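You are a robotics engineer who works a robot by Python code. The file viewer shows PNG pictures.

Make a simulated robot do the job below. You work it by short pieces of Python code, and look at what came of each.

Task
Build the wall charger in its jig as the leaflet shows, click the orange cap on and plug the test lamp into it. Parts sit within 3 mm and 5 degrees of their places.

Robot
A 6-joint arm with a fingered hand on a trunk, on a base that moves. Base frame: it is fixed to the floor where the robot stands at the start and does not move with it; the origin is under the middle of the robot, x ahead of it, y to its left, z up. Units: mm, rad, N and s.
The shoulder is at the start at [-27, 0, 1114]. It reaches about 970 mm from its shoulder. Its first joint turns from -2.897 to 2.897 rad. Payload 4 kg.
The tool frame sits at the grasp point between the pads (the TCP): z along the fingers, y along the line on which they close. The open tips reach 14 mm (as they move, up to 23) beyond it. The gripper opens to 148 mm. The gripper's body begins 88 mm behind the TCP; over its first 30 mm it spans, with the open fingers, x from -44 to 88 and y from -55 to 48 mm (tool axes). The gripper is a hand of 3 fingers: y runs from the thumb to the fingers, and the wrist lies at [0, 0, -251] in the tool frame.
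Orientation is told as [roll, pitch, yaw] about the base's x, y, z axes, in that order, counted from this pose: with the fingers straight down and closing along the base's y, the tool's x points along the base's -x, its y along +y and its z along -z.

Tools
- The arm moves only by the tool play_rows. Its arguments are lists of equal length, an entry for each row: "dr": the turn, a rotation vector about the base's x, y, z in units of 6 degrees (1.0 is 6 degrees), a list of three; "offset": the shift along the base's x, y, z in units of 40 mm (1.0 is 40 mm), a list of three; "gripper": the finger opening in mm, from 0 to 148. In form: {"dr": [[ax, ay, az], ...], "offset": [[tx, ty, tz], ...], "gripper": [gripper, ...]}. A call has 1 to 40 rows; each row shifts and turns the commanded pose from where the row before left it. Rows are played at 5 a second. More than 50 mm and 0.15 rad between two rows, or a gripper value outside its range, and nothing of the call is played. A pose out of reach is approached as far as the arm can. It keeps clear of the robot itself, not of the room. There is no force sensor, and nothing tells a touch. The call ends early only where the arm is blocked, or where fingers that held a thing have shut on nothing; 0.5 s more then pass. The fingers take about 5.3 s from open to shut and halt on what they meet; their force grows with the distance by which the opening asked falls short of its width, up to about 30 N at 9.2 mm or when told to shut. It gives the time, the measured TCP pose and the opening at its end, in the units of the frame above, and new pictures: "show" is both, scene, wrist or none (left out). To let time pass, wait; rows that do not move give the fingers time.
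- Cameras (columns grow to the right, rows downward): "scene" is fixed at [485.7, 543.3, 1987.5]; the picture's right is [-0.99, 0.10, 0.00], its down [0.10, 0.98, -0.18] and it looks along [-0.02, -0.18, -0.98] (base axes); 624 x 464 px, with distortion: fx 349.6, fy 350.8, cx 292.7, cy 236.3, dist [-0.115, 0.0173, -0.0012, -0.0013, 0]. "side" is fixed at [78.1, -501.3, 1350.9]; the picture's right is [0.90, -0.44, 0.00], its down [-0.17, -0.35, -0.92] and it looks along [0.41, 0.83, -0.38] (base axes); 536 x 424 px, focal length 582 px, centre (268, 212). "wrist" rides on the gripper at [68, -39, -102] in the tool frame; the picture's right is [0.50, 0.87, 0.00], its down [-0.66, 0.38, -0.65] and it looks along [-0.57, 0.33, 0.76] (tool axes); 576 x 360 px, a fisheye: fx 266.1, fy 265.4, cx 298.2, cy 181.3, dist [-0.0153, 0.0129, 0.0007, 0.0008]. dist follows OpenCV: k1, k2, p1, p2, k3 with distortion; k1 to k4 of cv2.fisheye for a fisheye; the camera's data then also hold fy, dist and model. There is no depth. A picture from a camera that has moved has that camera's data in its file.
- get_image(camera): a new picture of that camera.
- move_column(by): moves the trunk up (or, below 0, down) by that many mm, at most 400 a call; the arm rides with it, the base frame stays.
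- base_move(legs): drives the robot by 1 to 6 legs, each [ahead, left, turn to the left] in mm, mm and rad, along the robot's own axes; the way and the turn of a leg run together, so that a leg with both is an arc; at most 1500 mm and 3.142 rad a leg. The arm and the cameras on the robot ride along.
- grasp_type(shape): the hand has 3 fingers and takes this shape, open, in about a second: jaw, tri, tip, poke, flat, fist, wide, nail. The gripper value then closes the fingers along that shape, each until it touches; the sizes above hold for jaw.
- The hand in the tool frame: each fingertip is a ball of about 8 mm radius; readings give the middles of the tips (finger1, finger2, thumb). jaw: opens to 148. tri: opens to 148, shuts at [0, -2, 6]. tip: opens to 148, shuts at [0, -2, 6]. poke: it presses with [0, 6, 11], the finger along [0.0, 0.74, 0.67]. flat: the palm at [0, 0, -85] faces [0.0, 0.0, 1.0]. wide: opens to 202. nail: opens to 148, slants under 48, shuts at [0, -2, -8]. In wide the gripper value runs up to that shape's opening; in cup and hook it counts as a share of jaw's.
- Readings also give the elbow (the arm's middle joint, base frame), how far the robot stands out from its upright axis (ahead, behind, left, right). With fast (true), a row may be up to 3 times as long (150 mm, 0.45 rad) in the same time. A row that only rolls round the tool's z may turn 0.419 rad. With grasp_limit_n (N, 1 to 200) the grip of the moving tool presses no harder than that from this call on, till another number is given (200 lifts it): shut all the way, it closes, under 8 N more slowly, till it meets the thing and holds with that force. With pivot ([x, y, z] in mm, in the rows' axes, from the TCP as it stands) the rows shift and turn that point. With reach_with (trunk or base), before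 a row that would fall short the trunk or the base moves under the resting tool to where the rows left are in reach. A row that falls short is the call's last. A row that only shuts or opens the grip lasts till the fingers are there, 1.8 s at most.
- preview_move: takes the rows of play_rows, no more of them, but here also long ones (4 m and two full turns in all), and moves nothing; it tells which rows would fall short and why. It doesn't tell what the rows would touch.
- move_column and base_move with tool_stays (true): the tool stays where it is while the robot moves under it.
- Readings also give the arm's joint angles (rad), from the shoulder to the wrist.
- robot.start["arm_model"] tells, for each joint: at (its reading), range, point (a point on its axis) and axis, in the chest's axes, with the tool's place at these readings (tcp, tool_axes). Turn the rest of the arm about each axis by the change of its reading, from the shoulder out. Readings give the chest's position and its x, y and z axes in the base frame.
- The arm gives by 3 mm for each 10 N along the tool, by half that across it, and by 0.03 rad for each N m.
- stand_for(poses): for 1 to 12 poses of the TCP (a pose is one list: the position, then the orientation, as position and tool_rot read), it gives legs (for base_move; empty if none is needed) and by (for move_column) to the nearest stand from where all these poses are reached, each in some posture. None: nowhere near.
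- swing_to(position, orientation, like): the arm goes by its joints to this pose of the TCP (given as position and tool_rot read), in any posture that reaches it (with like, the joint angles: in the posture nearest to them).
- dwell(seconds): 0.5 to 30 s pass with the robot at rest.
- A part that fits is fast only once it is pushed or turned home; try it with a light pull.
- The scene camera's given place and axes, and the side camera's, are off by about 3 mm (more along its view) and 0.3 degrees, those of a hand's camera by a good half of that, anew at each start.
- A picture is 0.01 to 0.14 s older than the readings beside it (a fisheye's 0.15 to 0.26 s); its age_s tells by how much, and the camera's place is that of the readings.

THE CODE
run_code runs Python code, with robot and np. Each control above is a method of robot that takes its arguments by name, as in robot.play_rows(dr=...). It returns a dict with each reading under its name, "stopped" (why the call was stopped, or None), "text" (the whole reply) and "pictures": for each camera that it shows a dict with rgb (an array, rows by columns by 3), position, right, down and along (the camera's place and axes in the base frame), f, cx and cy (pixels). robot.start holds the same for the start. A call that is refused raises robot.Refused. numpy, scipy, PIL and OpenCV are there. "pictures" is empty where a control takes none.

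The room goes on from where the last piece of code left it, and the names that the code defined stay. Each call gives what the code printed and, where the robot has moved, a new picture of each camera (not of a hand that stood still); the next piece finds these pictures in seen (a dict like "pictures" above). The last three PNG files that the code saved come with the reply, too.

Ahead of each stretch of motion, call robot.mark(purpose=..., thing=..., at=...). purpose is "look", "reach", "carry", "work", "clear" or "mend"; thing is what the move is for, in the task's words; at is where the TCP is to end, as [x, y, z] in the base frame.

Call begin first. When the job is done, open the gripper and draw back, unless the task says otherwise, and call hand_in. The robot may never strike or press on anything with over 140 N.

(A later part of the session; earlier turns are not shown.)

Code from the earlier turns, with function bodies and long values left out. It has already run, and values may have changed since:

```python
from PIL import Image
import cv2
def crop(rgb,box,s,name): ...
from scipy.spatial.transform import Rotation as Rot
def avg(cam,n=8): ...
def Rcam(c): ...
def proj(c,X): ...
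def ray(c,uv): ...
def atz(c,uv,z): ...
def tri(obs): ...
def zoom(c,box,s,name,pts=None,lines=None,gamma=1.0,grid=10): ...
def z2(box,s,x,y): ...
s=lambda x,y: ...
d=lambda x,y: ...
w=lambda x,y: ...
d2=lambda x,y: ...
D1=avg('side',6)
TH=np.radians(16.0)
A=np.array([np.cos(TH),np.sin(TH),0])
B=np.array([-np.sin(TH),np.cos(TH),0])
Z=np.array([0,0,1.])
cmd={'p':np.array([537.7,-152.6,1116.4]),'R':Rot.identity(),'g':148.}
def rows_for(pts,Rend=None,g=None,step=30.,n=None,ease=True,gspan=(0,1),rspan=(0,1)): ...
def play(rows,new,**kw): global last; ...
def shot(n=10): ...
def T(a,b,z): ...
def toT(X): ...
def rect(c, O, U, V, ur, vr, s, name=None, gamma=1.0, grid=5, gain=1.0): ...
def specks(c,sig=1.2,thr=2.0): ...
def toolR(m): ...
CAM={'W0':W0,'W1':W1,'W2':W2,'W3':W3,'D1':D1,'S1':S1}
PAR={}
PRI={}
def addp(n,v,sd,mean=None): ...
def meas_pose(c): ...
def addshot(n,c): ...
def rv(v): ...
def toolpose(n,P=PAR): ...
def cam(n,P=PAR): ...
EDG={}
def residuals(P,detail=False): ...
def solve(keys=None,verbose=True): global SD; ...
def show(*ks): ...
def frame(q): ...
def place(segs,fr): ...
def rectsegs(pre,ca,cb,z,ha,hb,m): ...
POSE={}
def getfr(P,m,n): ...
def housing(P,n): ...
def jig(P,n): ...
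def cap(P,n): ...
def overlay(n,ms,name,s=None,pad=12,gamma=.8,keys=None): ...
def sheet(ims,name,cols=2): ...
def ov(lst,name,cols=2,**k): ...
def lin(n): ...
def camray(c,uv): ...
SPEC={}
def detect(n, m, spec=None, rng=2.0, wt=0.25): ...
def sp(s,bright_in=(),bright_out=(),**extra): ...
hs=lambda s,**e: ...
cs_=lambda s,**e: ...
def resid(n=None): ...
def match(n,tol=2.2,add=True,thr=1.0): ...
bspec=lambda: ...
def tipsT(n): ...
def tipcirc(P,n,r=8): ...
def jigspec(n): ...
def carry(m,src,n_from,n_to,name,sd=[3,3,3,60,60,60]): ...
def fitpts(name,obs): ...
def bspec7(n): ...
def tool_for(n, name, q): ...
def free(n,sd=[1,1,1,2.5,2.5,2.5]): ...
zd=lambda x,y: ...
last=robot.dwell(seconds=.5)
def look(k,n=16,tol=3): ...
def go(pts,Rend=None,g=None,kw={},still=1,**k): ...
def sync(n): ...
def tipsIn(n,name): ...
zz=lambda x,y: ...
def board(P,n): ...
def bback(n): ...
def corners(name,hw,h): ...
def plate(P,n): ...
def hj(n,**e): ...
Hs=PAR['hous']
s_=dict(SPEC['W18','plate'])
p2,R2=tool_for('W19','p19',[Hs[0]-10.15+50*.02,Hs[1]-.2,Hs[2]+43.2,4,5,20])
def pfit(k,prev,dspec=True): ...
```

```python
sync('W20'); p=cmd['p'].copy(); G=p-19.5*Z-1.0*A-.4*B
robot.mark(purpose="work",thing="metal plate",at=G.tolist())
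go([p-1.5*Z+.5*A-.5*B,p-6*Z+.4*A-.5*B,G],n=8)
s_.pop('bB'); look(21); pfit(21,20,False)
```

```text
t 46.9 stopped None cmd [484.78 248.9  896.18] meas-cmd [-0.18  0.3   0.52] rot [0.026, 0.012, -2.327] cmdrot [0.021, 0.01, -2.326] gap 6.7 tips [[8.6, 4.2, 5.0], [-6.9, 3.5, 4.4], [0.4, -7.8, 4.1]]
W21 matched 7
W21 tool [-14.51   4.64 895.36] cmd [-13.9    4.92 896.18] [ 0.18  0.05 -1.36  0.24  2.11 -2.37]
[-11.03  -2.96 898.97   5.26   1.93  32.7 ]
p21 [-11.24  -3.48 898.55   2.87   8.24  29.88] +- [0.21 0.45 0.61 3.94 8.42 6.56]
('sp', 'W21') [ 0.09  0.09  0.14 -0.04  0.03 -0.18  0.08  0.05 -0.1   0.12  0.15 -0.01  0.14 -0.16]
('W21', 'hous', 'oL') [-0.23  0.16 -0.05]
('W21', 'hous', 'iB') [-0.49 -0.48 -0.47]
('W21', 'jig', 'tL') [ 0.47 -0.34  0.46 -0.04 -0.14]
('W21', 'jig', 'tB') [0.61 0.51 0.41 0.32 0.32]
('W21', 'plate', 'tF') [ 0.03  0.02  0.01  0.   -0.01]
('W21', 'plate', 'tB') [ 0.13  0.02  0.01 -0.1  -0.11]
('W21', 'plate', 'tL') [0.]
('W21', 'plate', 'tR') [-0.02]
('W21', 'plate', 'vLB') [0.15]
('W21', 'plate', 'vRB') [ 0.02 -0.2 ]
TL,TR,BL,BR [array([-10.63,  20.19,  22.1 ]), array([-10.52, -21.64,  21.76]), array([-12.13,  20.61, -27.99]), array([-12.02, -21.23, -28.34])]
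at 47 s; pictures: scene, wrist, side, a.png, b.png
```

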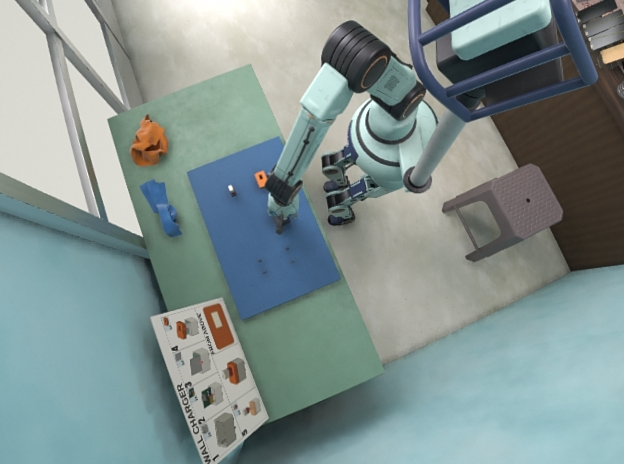

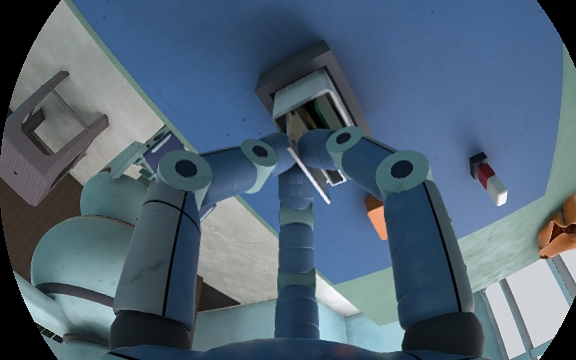

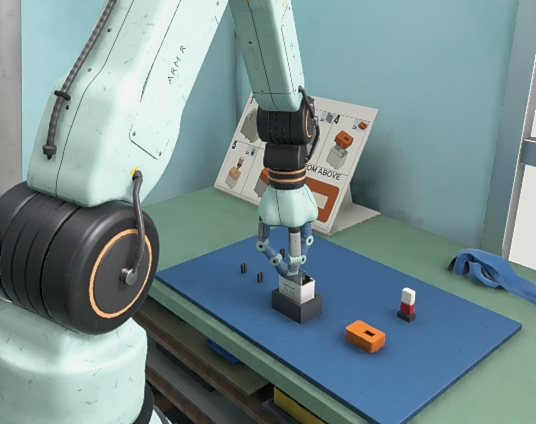

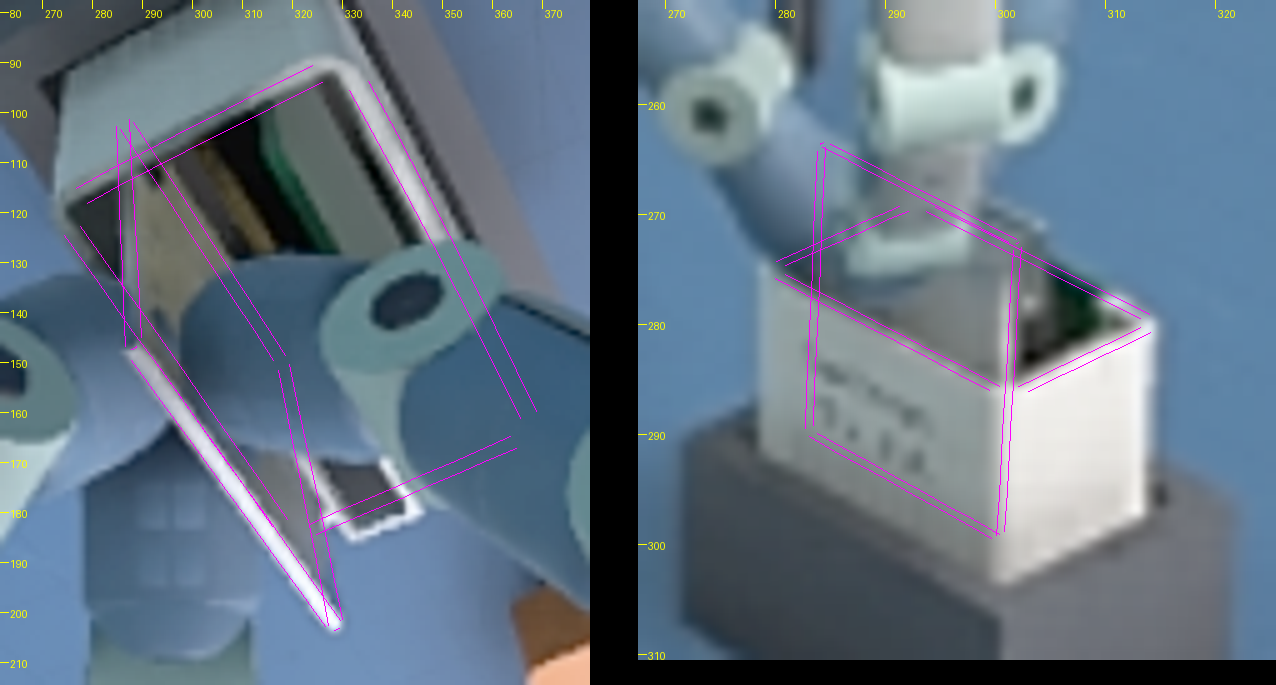

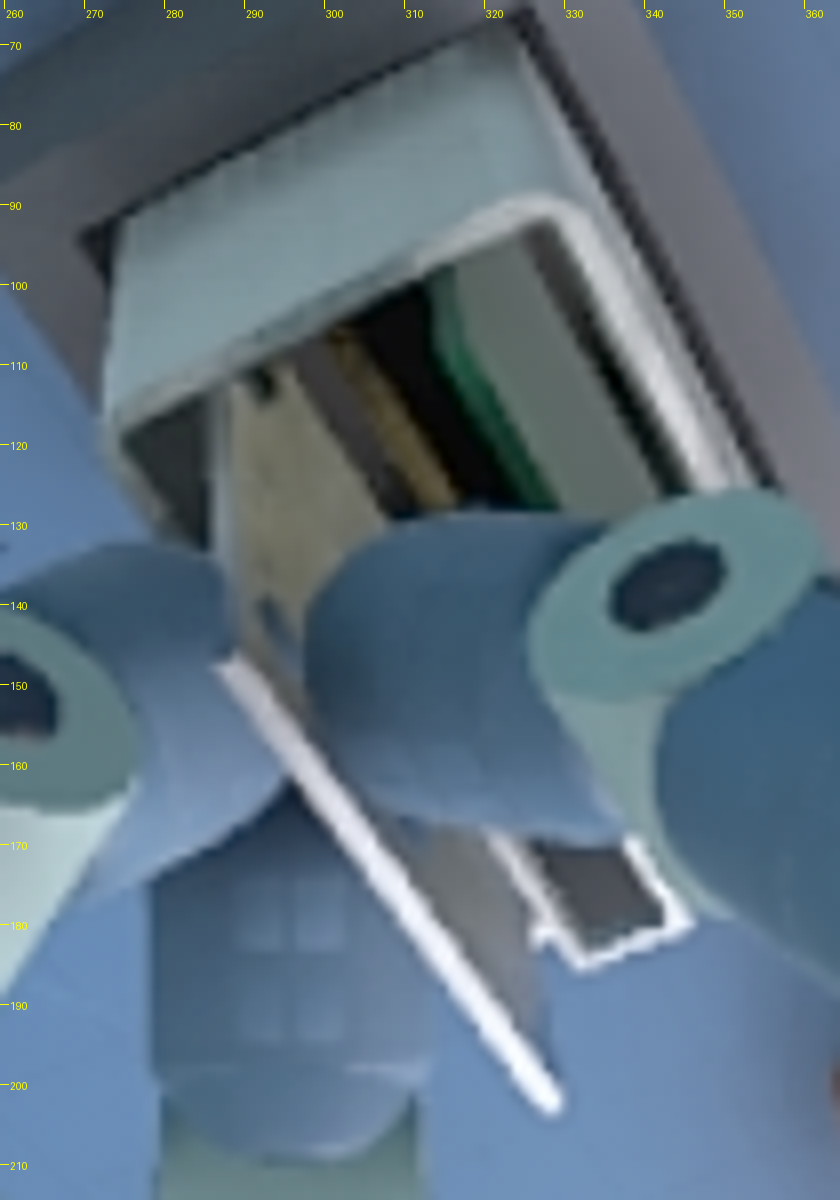

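```python
EDG.pop(('W21','hous')); sync('W21'); p=cmd['p'].copy()
robot.mark(purpose="clear",thing="metal plate",at=(p+26*Z).tolist())
go([p+1.5*Z],g=16,n=1,still=2)
go([p+26*Z],g=30,n=3)
look(22); detect('W22','jig',SPEC['W18','jig']); solve(['W22'],False)
addp('h22',np.r_[PAR['hous'][:4]+[-.8,0,0,0],0,0],[1,1,.3,20,10,10]); addp('p22',[-11.7,-2.8,885.4,3,0,0],[1,1,3,30,12,15]); addp('b22',PAR['b18']+[-.8,0,0,0,0,0],[1,1,1,30,8,15.])
for n in ('W22','D22'): POSE['hous',n]='h22';POSE['plate',n]='p22';POSE['board',n]='b22'
ov([('W22',['plate','hous']),('D22',['plate','hous'])],'a.png',gamma=.7); zoom(CAM['W22'],(260,65,365,185),9,'b.png',gamma=.7)
```

```text
t 47.9 stopped None cmd [484.32 248.6  896.81] meas-cmd [0.68 1.   0.89] rot [0.025, 0.012, -2.329] cmdrot [0.024, 0.009, -2.33] gap 15.3 tips [[13.1, 6.1, 6.0], [-12.3, 6.8, 5.4], [-0.1, -13.3, 4.8]]
t 48.9 stopped None cmd [484.32 248.6  921.31] meas-cmd [0.38 0.9  1.29] rot [0.025, 0.012, -2.329] cmdrot [0.024, 0.009, -2.33] gap 29.4 tips [[18.4, 11.4, 6.4], [-19.1, 12.9, 5.9], [1.1, -23.3, 6.0]]
W22 matched 3
W22 tool [-13.81   5.37 921.84] cmd [-14.43   4.76 921.31] [ 0.23 -0.89 -0.62 -0.14  2.66 -2.32]
at 49 s; pictures: scene, wrist, side, a.png, b.png
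```

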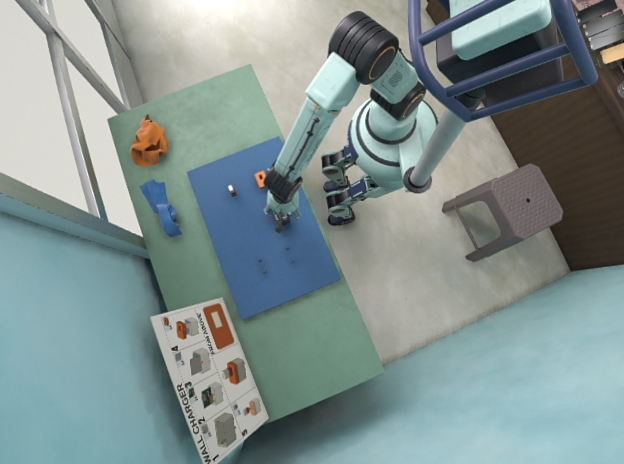

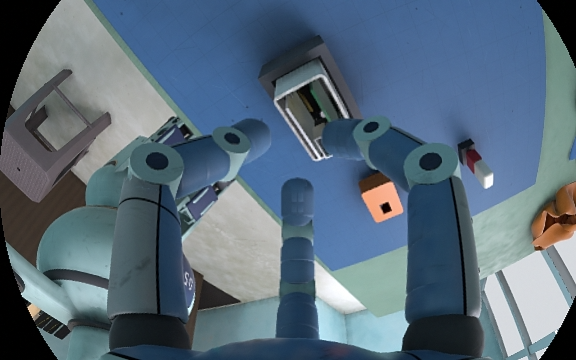

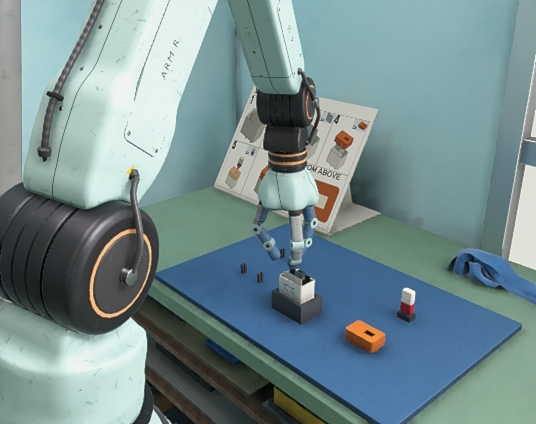

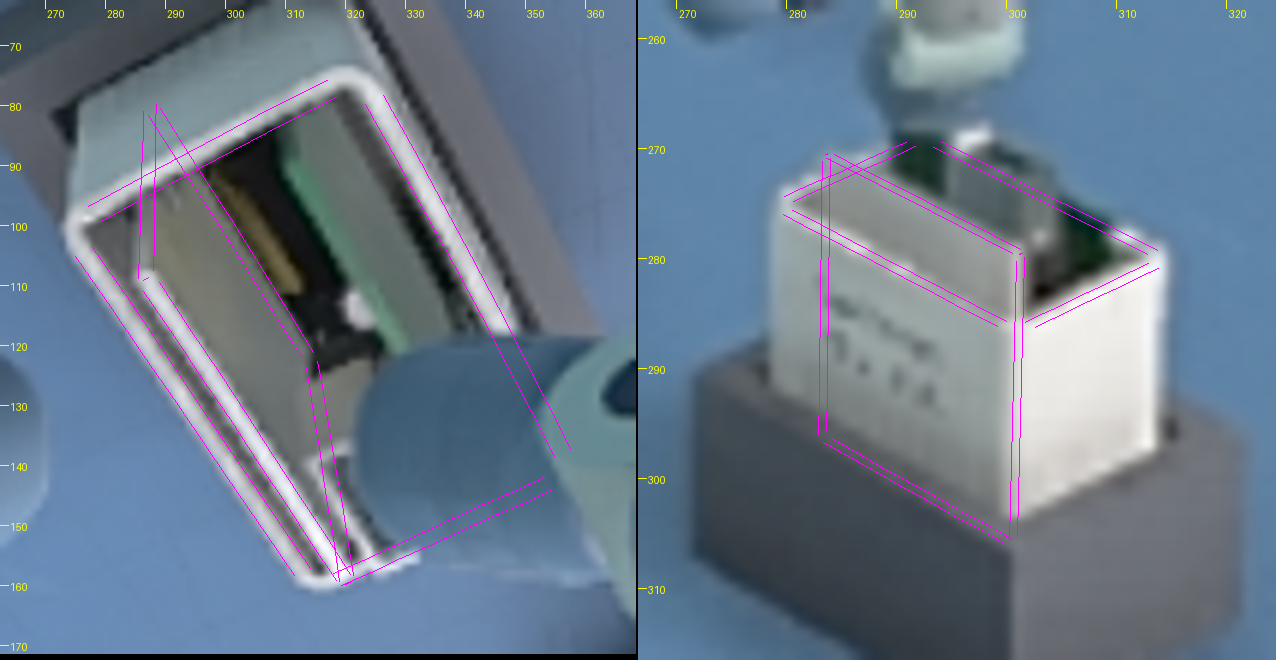

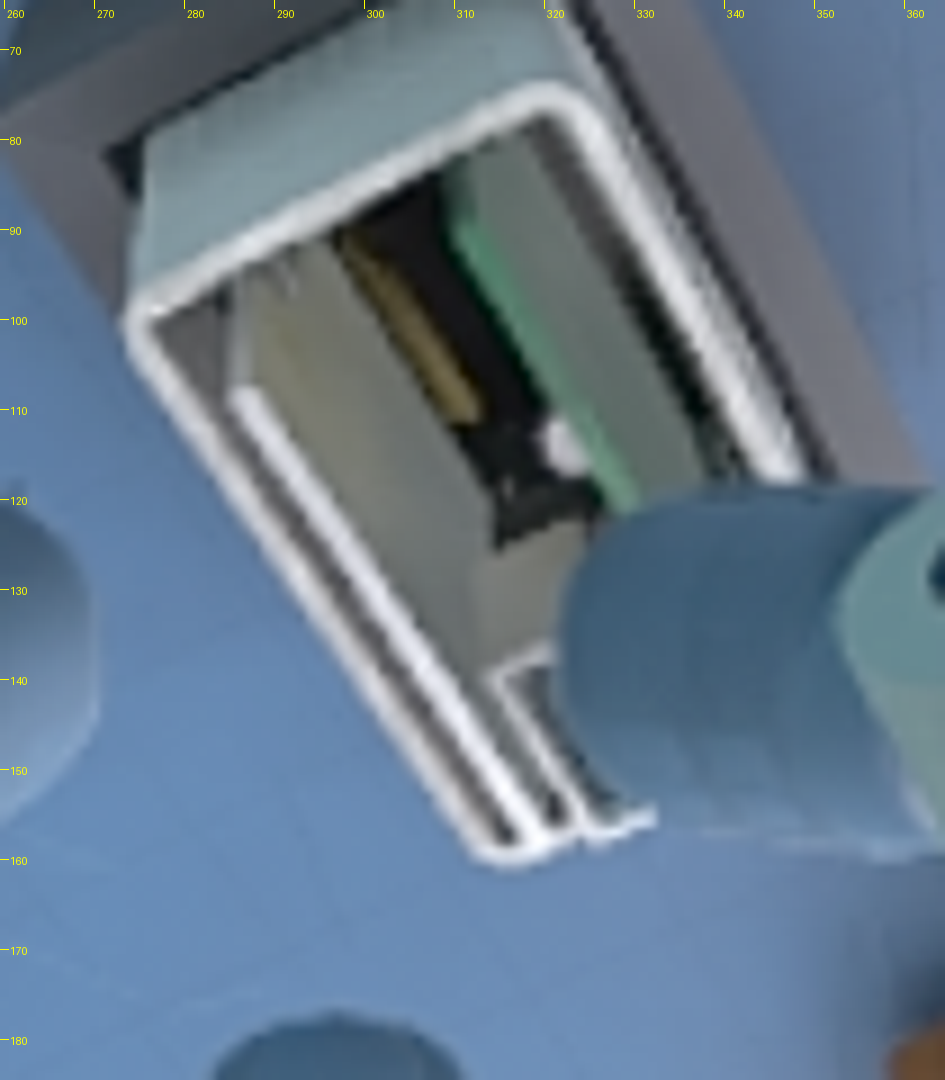

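```python
detect('W22','hous',hs('iL oL iB oF iF',iB=dict(t=(.45,1))),rng=1.8); detect('W22','plate',sp('tF tB tL',['t']),rng=1.5); detect('W22','board',sp('tF sF sL sR',['s'],tF=dict(pol=A,t=(.2,1)),sL=dict(t=(0,.4)),sR=dict(t=(0,.4))),rng=1.5)
detect('D22','plate',sp('tB',tB=dict(pol=-Z,t=(.55,.8))),rng=1.5)
solve(['h22','p22','b22']); show('h22','p22','b22','hd')
def onplane(n,uv,axis,val):
    c=cam(n); d=ray(c,uv); ho=frame(PAR['hous'])[0]; t=(val-(c['position']-ho)@axis)/(d@axis); return toT(c['position']+t*d)-PAR['hous'][:3]
for w_ in (25.0,25.4):
    print(w_,onplane('W2',(270,71.3),B,-w_),onplane('W12',(306,106.8),B,-w_),onplane('W2',(300,62.5),A,w_-10))
ho=frame(PAR['hous'])[0]
ims=[rect(cam(n),ho-25.3*B,-A,Z,(-20,20),(-55,3),12,gamma=.6) for n in ('W2','W12','W3')]; sheet(ims,'a.png',3)
co=frame(PAR['cap'])[0]; show('cap')
ims=[rect(cam('D1'),co-17*A,-B,Z,(-32,32),(-30,4),11,gamma=.6),rect(cam('D1'),co-27*B,A,Z,(-32,32),(-30,4),11,gamma=.8),rect(cam('W2'),co+27*B,-A,Z,(-32,32),(-30,4),11,gamma=.6),rect(cam('W15'),co+27*B,-A,Z,(-32,32),(-30,4),11,gamma=.6)]; sheet(ims,'b.png',2)
```

```text
rms 0.8731460418970698
h22 [ -1.43  -1.9  876.89   0.89   0.14  10.49] +- [0.08 0.13 0.27 3.78 9.39 8.59]
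p22 [-11.42  -2.8  886.21   6.98   0.27  -0.26] +- [ 0.12  1.    0.44  5.27 11.93 14.97]
b22 [  5.73  -2.34 885.7   -3.21  -1.51  -9.46] +- [ 0.19  0.54  0.77  8.53  7.61 14.86]
hd [17.18 27.09  2.01] +- None
25.0 [ -0.73 -25.   -44.53] [ -2.31 -25.   -43.87] [ 15.    -8.92 -45.72]
25.4 [ -0.66 -25.4  -45.78] [ -2.6  -25.4  -44.91] [ 15.4   -9.56 -48.49]
cap [   9.61 -142.59  836.79    1.27] +- None
at 49 s; pictures: a.png, b.png
```

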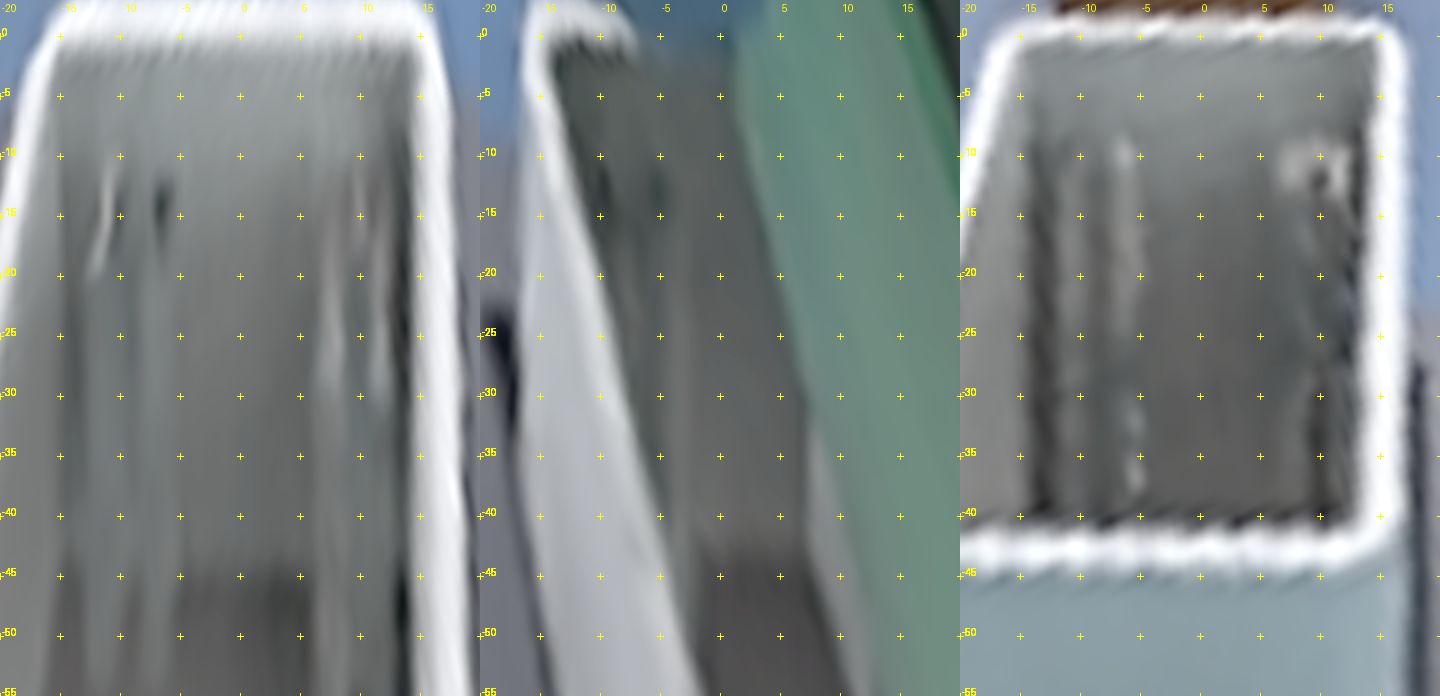

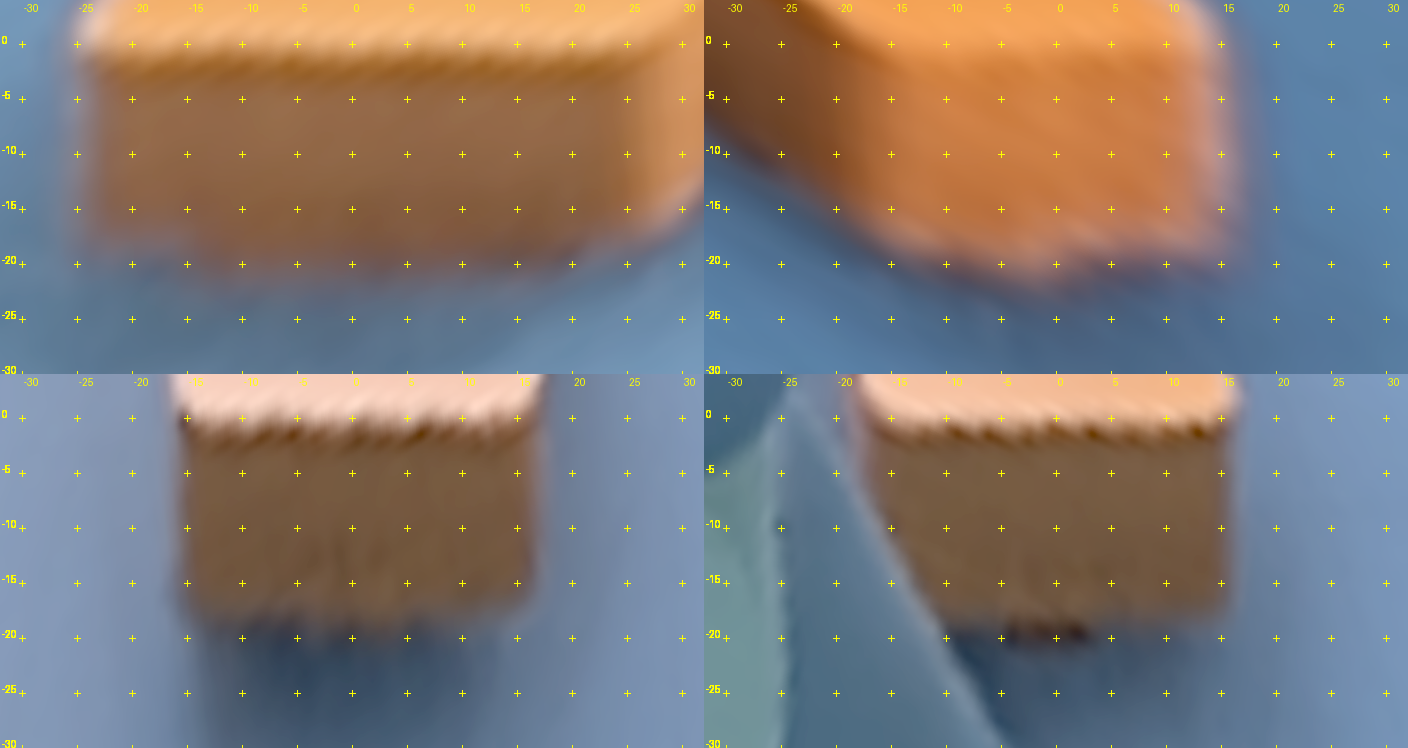

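```python
for n in ('W16','W17','D16','D17','W19'): POSE['board',n]='b18'
detect('W17','hous',hs('oL iL oF iF',oF=dict(t=(.3,1)),iF=dict(t=(.3,1))),rng=1.5); solve(['W17'],False)
for n in ('W16','W17'): detect(n,'board',sp('tF vLF sF',tF=dict(ch=[1,0,0],pol=Z),vLF=dict(ch=[1,0,0],pol=-A,t=(0,.5)),sF=dict(pol=-Z,t=(.2,.9))),rng=1.8)
detect('D16','board',sp('tB vLF',tB=dict(t=(.85,1),pol=Z,ch=[0,0,1]),vLF=dict(t=(.1,.5),pol=-A)),rng=1.5)
solve(['b18']); show('b18'); corners('b18',24,50)
for n in ('W16','W17','D16'): print({k:np.round(v*.25,2) for k,v in residuals(PAR,True).items() if n in k and ('board' in k or 'hous' in k)})
ov([('W16',['board','hous']),('W17',['board','hous']),('D16',['board','hous']),('W18',['board','hous'])],'a.png',gamma=.7)
# leaflet panels
src=np.float32([[254,83.7],[378.5,108.7],[330,234],[213.5,186.5]]); dst=np.float32([[0,0],[1400,0],[1400,990],[0,990]])*2
L=cv2.warpPerspective(D1['rgb'],cv2.getPerspectiveTransform(src,dst),(2800,1980),flags=cv2.INTER_CUBIC); Image.fromarray(L[380:1080,1420:2700]).save('b.png')
```

```text
rms 0.8928587049682134
b18 [  6.42  -2.56 885.55   6.91  -1.58  -6.03] +- [ 0.1   0.17  0.23  6.53  7.4  11.91]
TL,TR,BL,BR [array([ 6.92, 24.2 ,  8.9 ]), array([  7.25, -23.8 ,   8.97]), array([  7.22,  24.12, -41.1 ]), array([  7.55, -23.88, -41.03])]
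{('W16', 'hous', 'oL'): array([-0.41]), ('W16', 'hous', 'iL'): array([0.29]), ('W16', 'hous', 'oF'): array([-0.75]), ('W16', 'hous', 'iF'): array([0.05]), ('W16', 'board', 'tF'): array([0.47]), ('W16', 'board', 'vLF'): array([-0.2]), ('W16', 'board', 'sF'): array([-0.17])}
{('W17', 'hous', 'oL'): array([-0.46, -0.55]), ('W17', 'hous', 'iL'): array([0.34, 0.45]), ('W17', 'hous', 'oF'): array([-0.73]), ('W17', 'hous', 'iF'): array([0.27]), ('W17', 'board', 'tF'): array([-0.92]), ('W17', 'board', 'vLF'): array([0.19])}
{('D16', 'board', 'tB'): array([-0.57]), ('D16', 'board', 'vLF'): array([-0.05])}
at 49 s; pictures: a.png, b.png
```

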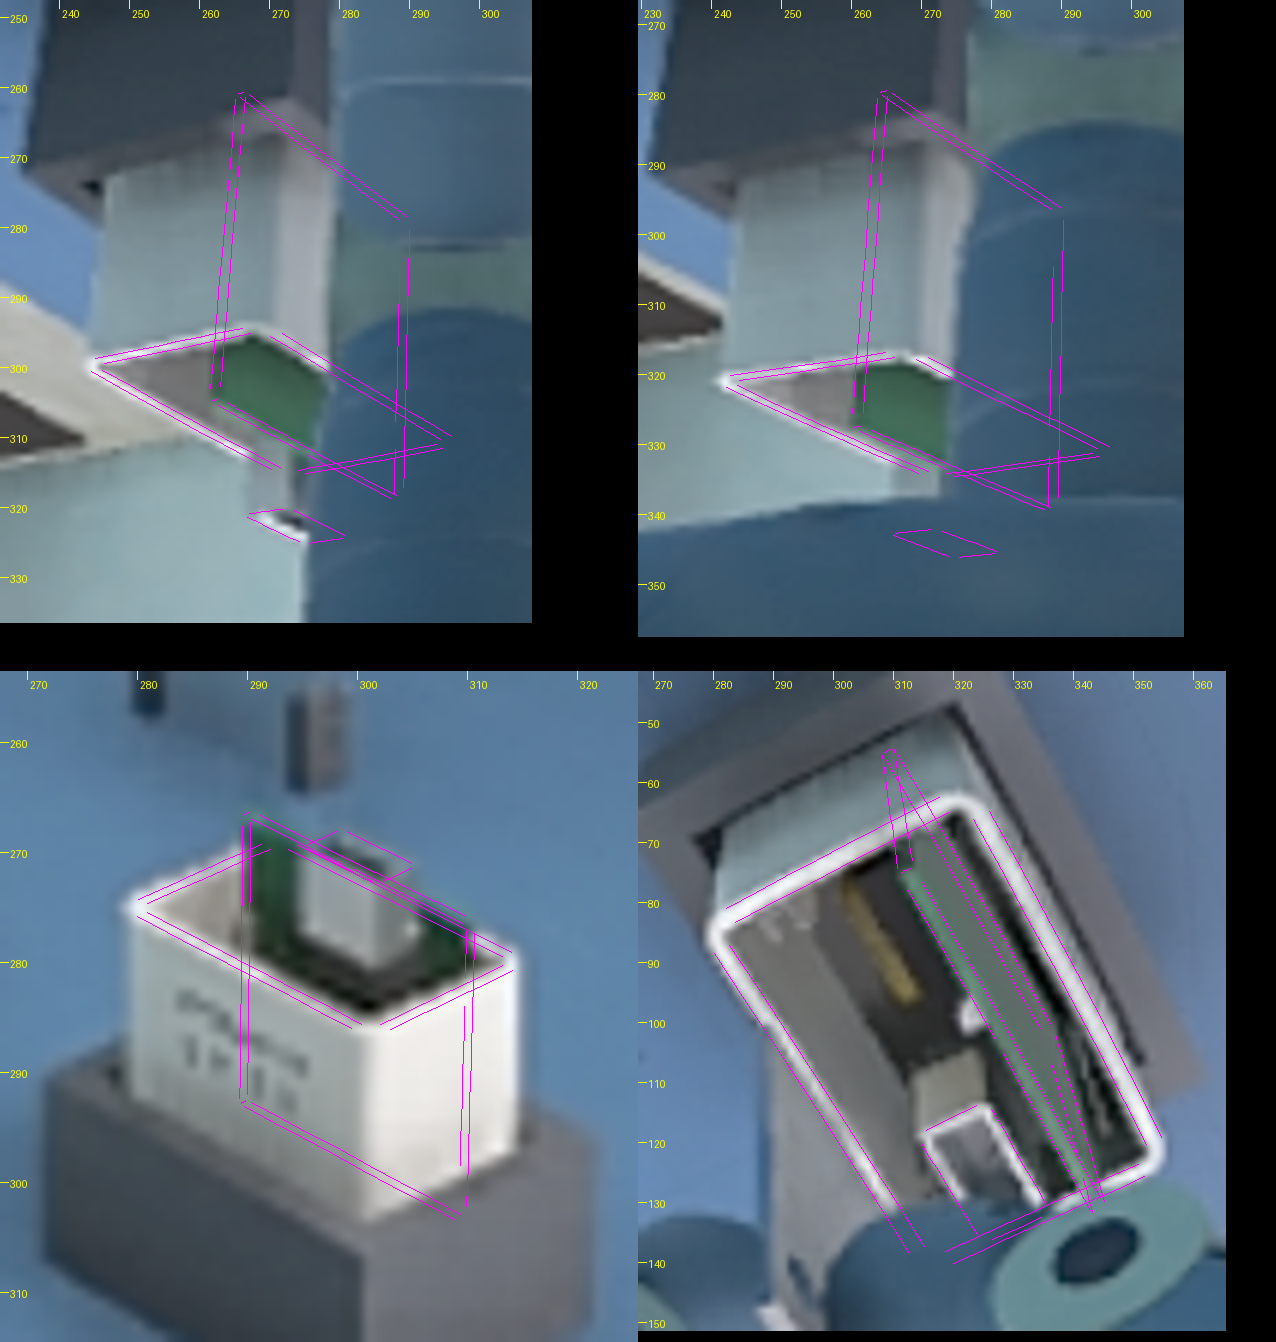

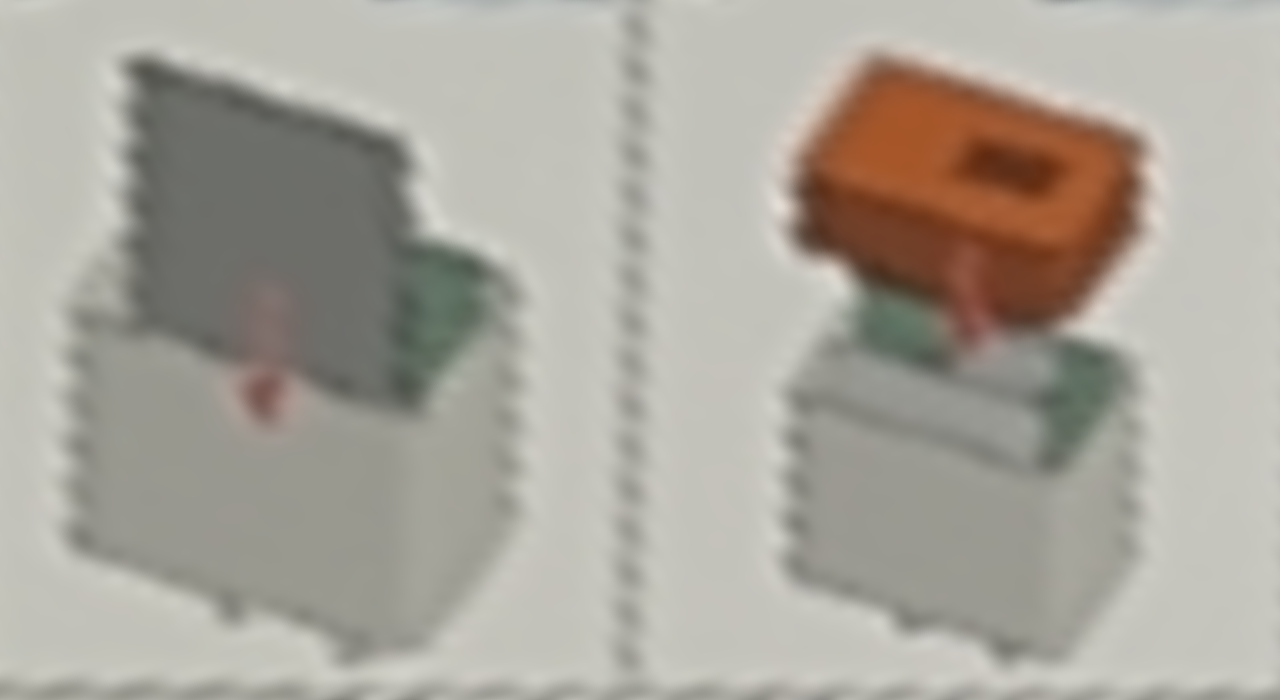

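```python
sync('W22'); p=cmd['p'].copy()
R90=Rot.from_euler('z',TH-np.pi+.002)
o,R=frame(PAR['cap']); G=o+R@np.array([0,6.2,-4.5]); print(toT(G))
rows,new=rows_for([G+88*Z,G],R90,62,n=10,gspan=(0,.7),rspan=(0,.85)); print(robot.preview_move(**rows)['text'])
robot.mark(purpose="reach",thing="orange cap",at=G.tolist())
go([G+88*Z,G],R90,62,n=10,gspan=(0,.7),rspan=(0,.85))
look(23); print(last['joint angles'])
detect('W23','cap',cs_('tF tB tL tR hF hL hR hB'),rng=3); solve(['W23']); show('W23'); resid('W23'); print(toT(toolpose('W23')[0])); print(tipsIn('W23','cap'))
ov([('W23',['cap','tips']),('D23',['cap','tips'])],'a.png',gamma=.8)
```

```text
[   9.6  -136.39  832.29]
every row is in reach
fingertips at the last pose, as now bent (base frame): [[568.0, 114.0, 827.0], [532.0, 103.0, 827.0], [540.0, 141.0, 827.0]]
t 51.5 stopped None cmd [546.33 119.54 832.29] meas-cmd [-0.63 -0.04 -0.09] rot [0.004, 0.003, -2.858] cmdrot [0.0, 0.0, -2.86] gap 61.7 tips [[34.3, 18.5, 6.5], [-34.3, 19.1, 5.8], [0.1, -38.8, 6.4]]
W23 matched 5
W23 tool [   9.25 -136.26  830.93] cmd [   9.6  -136.39  832.29] [ 0.15 -0.63 -0.78  1.66  2.28 -2.8 ]
[-0.281, 0.532, 0.0, 2.056, -0.105, 0.414, 1.662]
rms 0.8927441488840417
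W23 [ 0.11 -0.58 -0.5   1.79  1.38 -2.66] +- [0.05 0.06 0.09 1.27 1.08 0.72]
('sp', 'W23') [ 0.29  0.03 -0.18 -0.07 -0.03 -0.41  0.31  0.08 -0.32 -0.39]
('W23', 'cap', 'tF') [0.13 0.22 0.11 0.1  0.09]
('W23', 'cap', 'tB') [-0.05 -0.06 -0.08 -0.09 -0.1 ]
('W23', 'cap', 'tL') [0.08 0.08 0.08 0.28]
('W23', 'cap', 'tR') [-0.08 -0.07 -0.06 -0.04]
('W23', 'cap', 'hF') [-0.09  0.  ]
('W23', 'cap', 'hL') [-0.87]
('W23', 'cap', 'hR') [0.11]
('W23', 'cap', 'hB') [0.12 0.11]
[   9.22 -136.2   831.21]
[[ 33.94 -12.1  -11.97]
 [-34.66 -12.73 -11.44]
 [ -0.28  45.18 -12.03]]
at 51 s; pictures: scene, wrist, side, a.png
```

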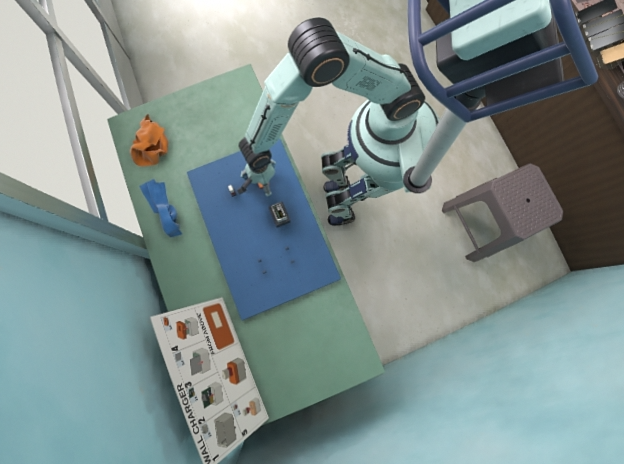

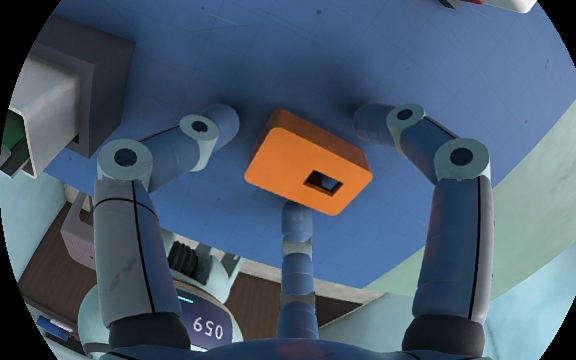

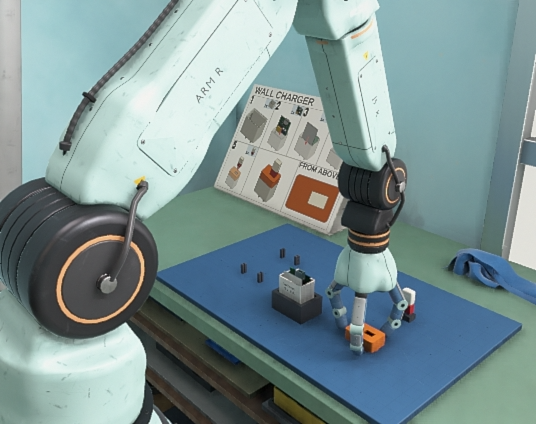

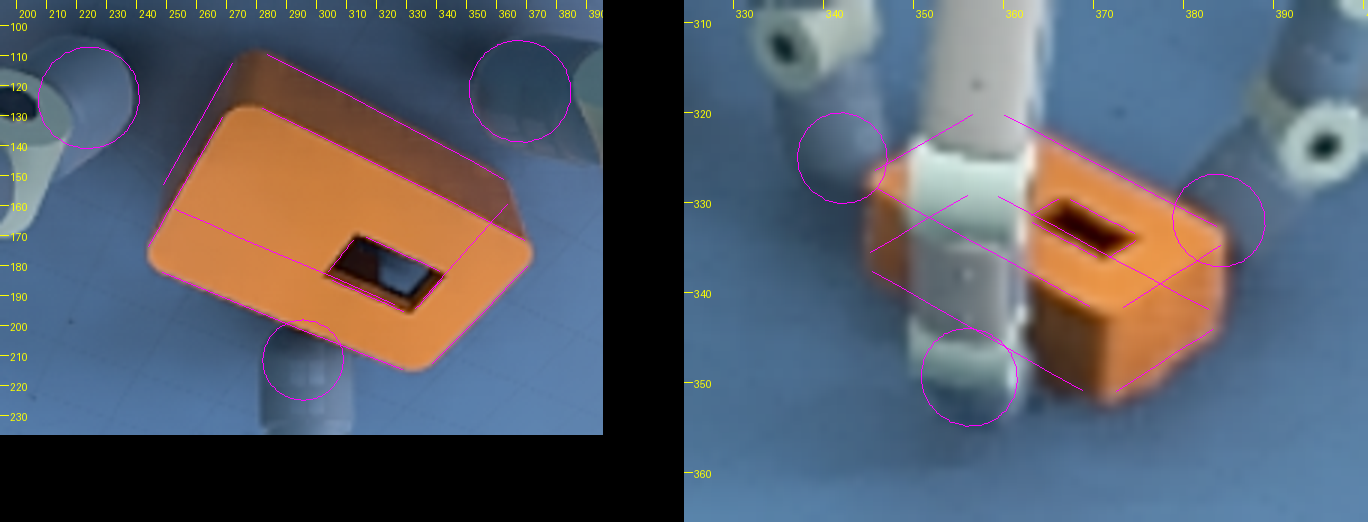

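```python
detect('W23','cap',cs_('tF tB tL tR hF hL hR hB bB bL',bB=dict(ch=[1,0,-1],pol=-A),bL=dict(ch=[1,0,-1],pol=-B)),rng=2); solve(['W23','cd','ch']); show('cd','ch')
sync('W23')
go([cmd['p']+.3*A+.5*Z],g=30,n=5,still=2,kw=dict(grasp_limit_n=10))
look(24)
addp('c24',np.r_[PAR['cap'],0,0],[3,3,1,50,20,20]); POSE['cap','W24']='c24'; POSE['cap','D24']='c24'
for rr in (5,2): detect('W24','cap',cs_('tF tB tL tR hF hL hR hB'),rng=rr); solve(['c24'],False)
show('c24'); print(tipsIn('W24','c24'))
ov([('W24',['cap','tips']),('D24',['cap','tips'])],'a.png',gamma=.8)
zoom(CAM['W23'],(0,40,110,190),7,'b.png',gamma=.7)
```

```text
rms 0.8832662502886293
cd [17.14 27.12 17.83] +- [0.04 0.05 0.17]
ch [ 0.02 -8.    5.15  8.63] +- [0.07 0.1  0.06 0.09]
t 53.6 stopped None cmd [546.14 119.66 831.63] meas-cmd [-0.84  1.44  1.87] rot [0.004, 0.003, -2.858] cmdrot [0.001, 0.003, -2.861] gap 43.2 tips [[23.2, 11.8, 4.2], [-22.1, 11.6, 4.9], [-0.4, -26.3, 3.7]]
W24 matched 4
W24 tool [   9.02 -135.86  832.51] cmd [   9.46 -136.22  831.63] [-0.28 -1.18 -0.49  0.26 -0.37 -0.94]
c24 [   9.64 -141.33  837.81    4.74  -22.66   -3.34] +- [0.18 0.1  0.28 4.1  6.41 5.1 ]
[[ 22.59  -6.14  -9.58]
 [-22.71  -5.89 -10.32]
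 [ -0.99  31.96  -8.37]]
at 54 s; pictures: scene, wrist, side, a.png, b.png
```

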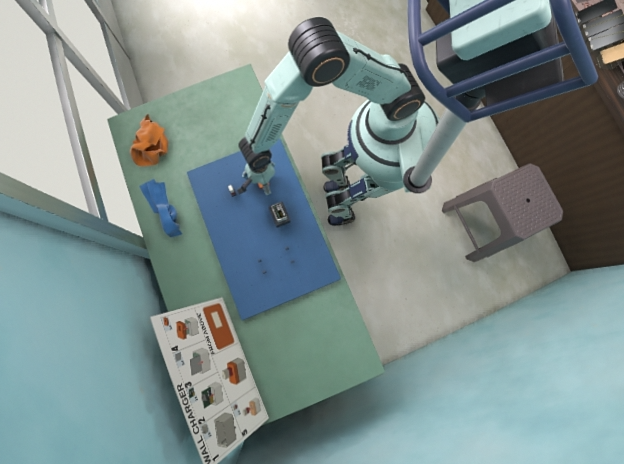

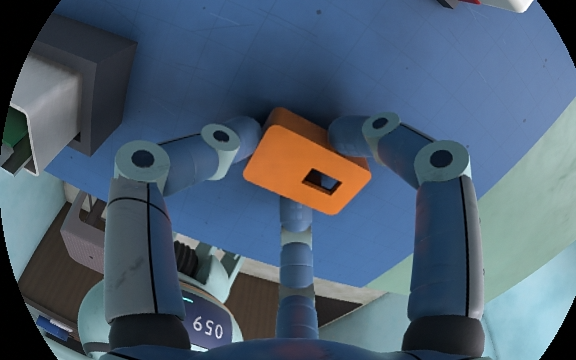

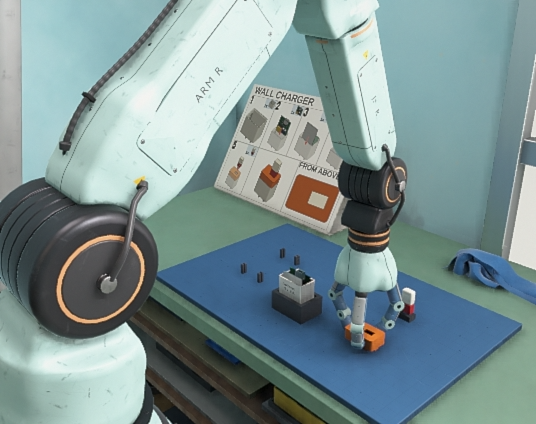

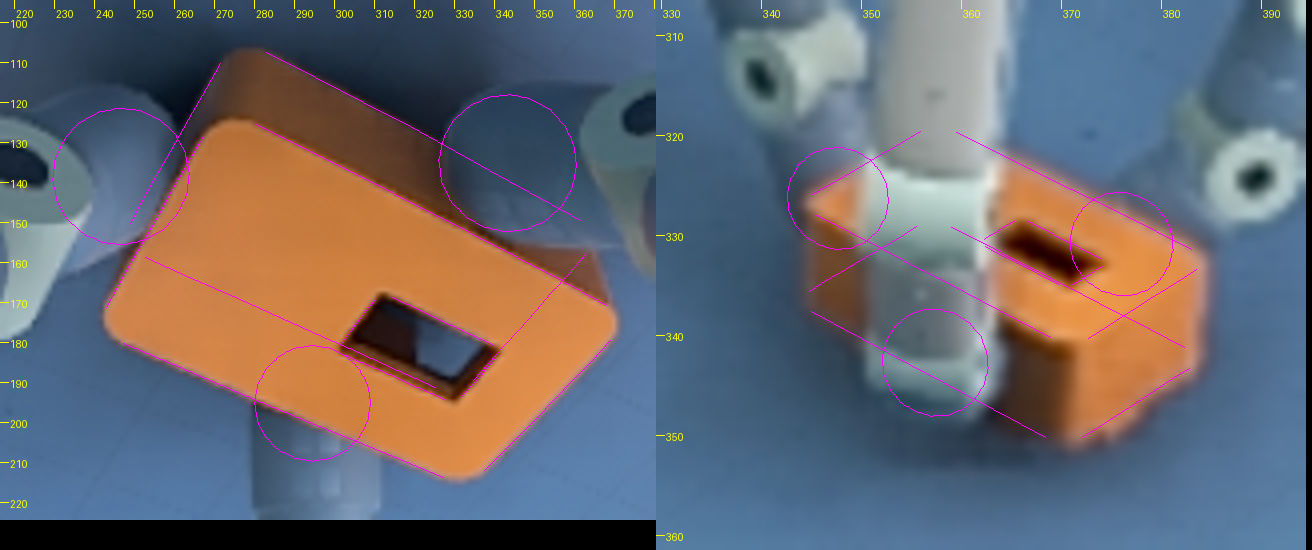

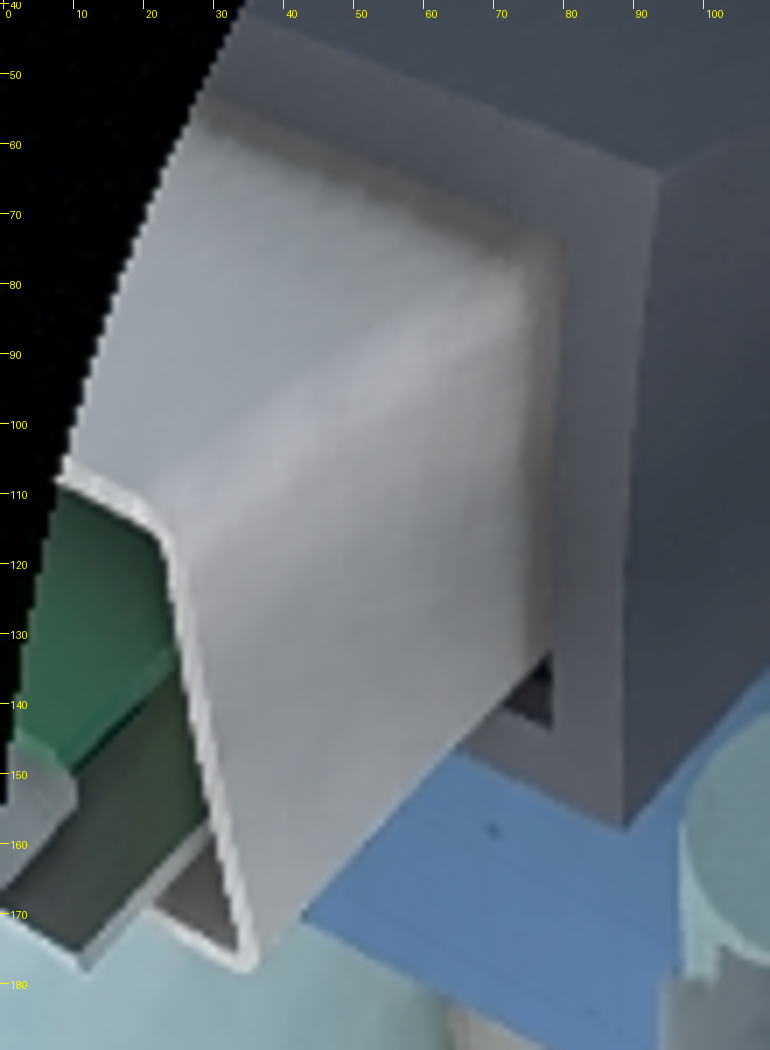

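```python
sync('W24'); p=cmd['p'].copy(); H2=PAR['h22']
p2,R2=tool_for('W24','c24',[H2[0],H2[1],912,2,0,0]); print(toT(p2))
robot.mark(purpose="carry",thing="orange cap",at=(p2-17*Z).tolist())
go([p+50*Z,T(5,-95,926),p2+19*Z,p2],R2,n=13,rspan=(.1,.8))
look(25); carry('cap','c24','W24','W25','c25',[1,1,1,30,30,30]); print(PAR['c25'])
POSE['hous','W25']='h22';POSE['hous','D25']='h22'
ov([('W25',['cap','hous','jig']),('D25',['cap','hous','jig'])],'a.png',gamma=.8)
zoom(CAM['W25'],(230,55,390,220),7,'b.png',gamma=.7)
```

```text
[ -2.05   3.69 906.82]
t 56.6 stopped None cmd [496.51 250.98 906.82] meas-cmd [0.59 0.92 0.78] rot [-0.021, 0.002, -2.865] cmdrot [-0.019, 0.001, -2.861] gap 43.2 tips [[22.9, 12.9, 3.9], [-22.9, 12.9, 5.6], [-0.4, -26.3, 3.7]]
W25 matched 6
W25 tool [ -2.12   3.68 908.77] cmd [ -2.05   3.69 906.82] [-0.38 -0.97  1.42 -1.25  0.08 -2.47]
[ -1.54  -1.93 913.94  -4.27   0.78  -0.25]
at 57 s; pictures: scene, wrist, side, a.png, b.png
```

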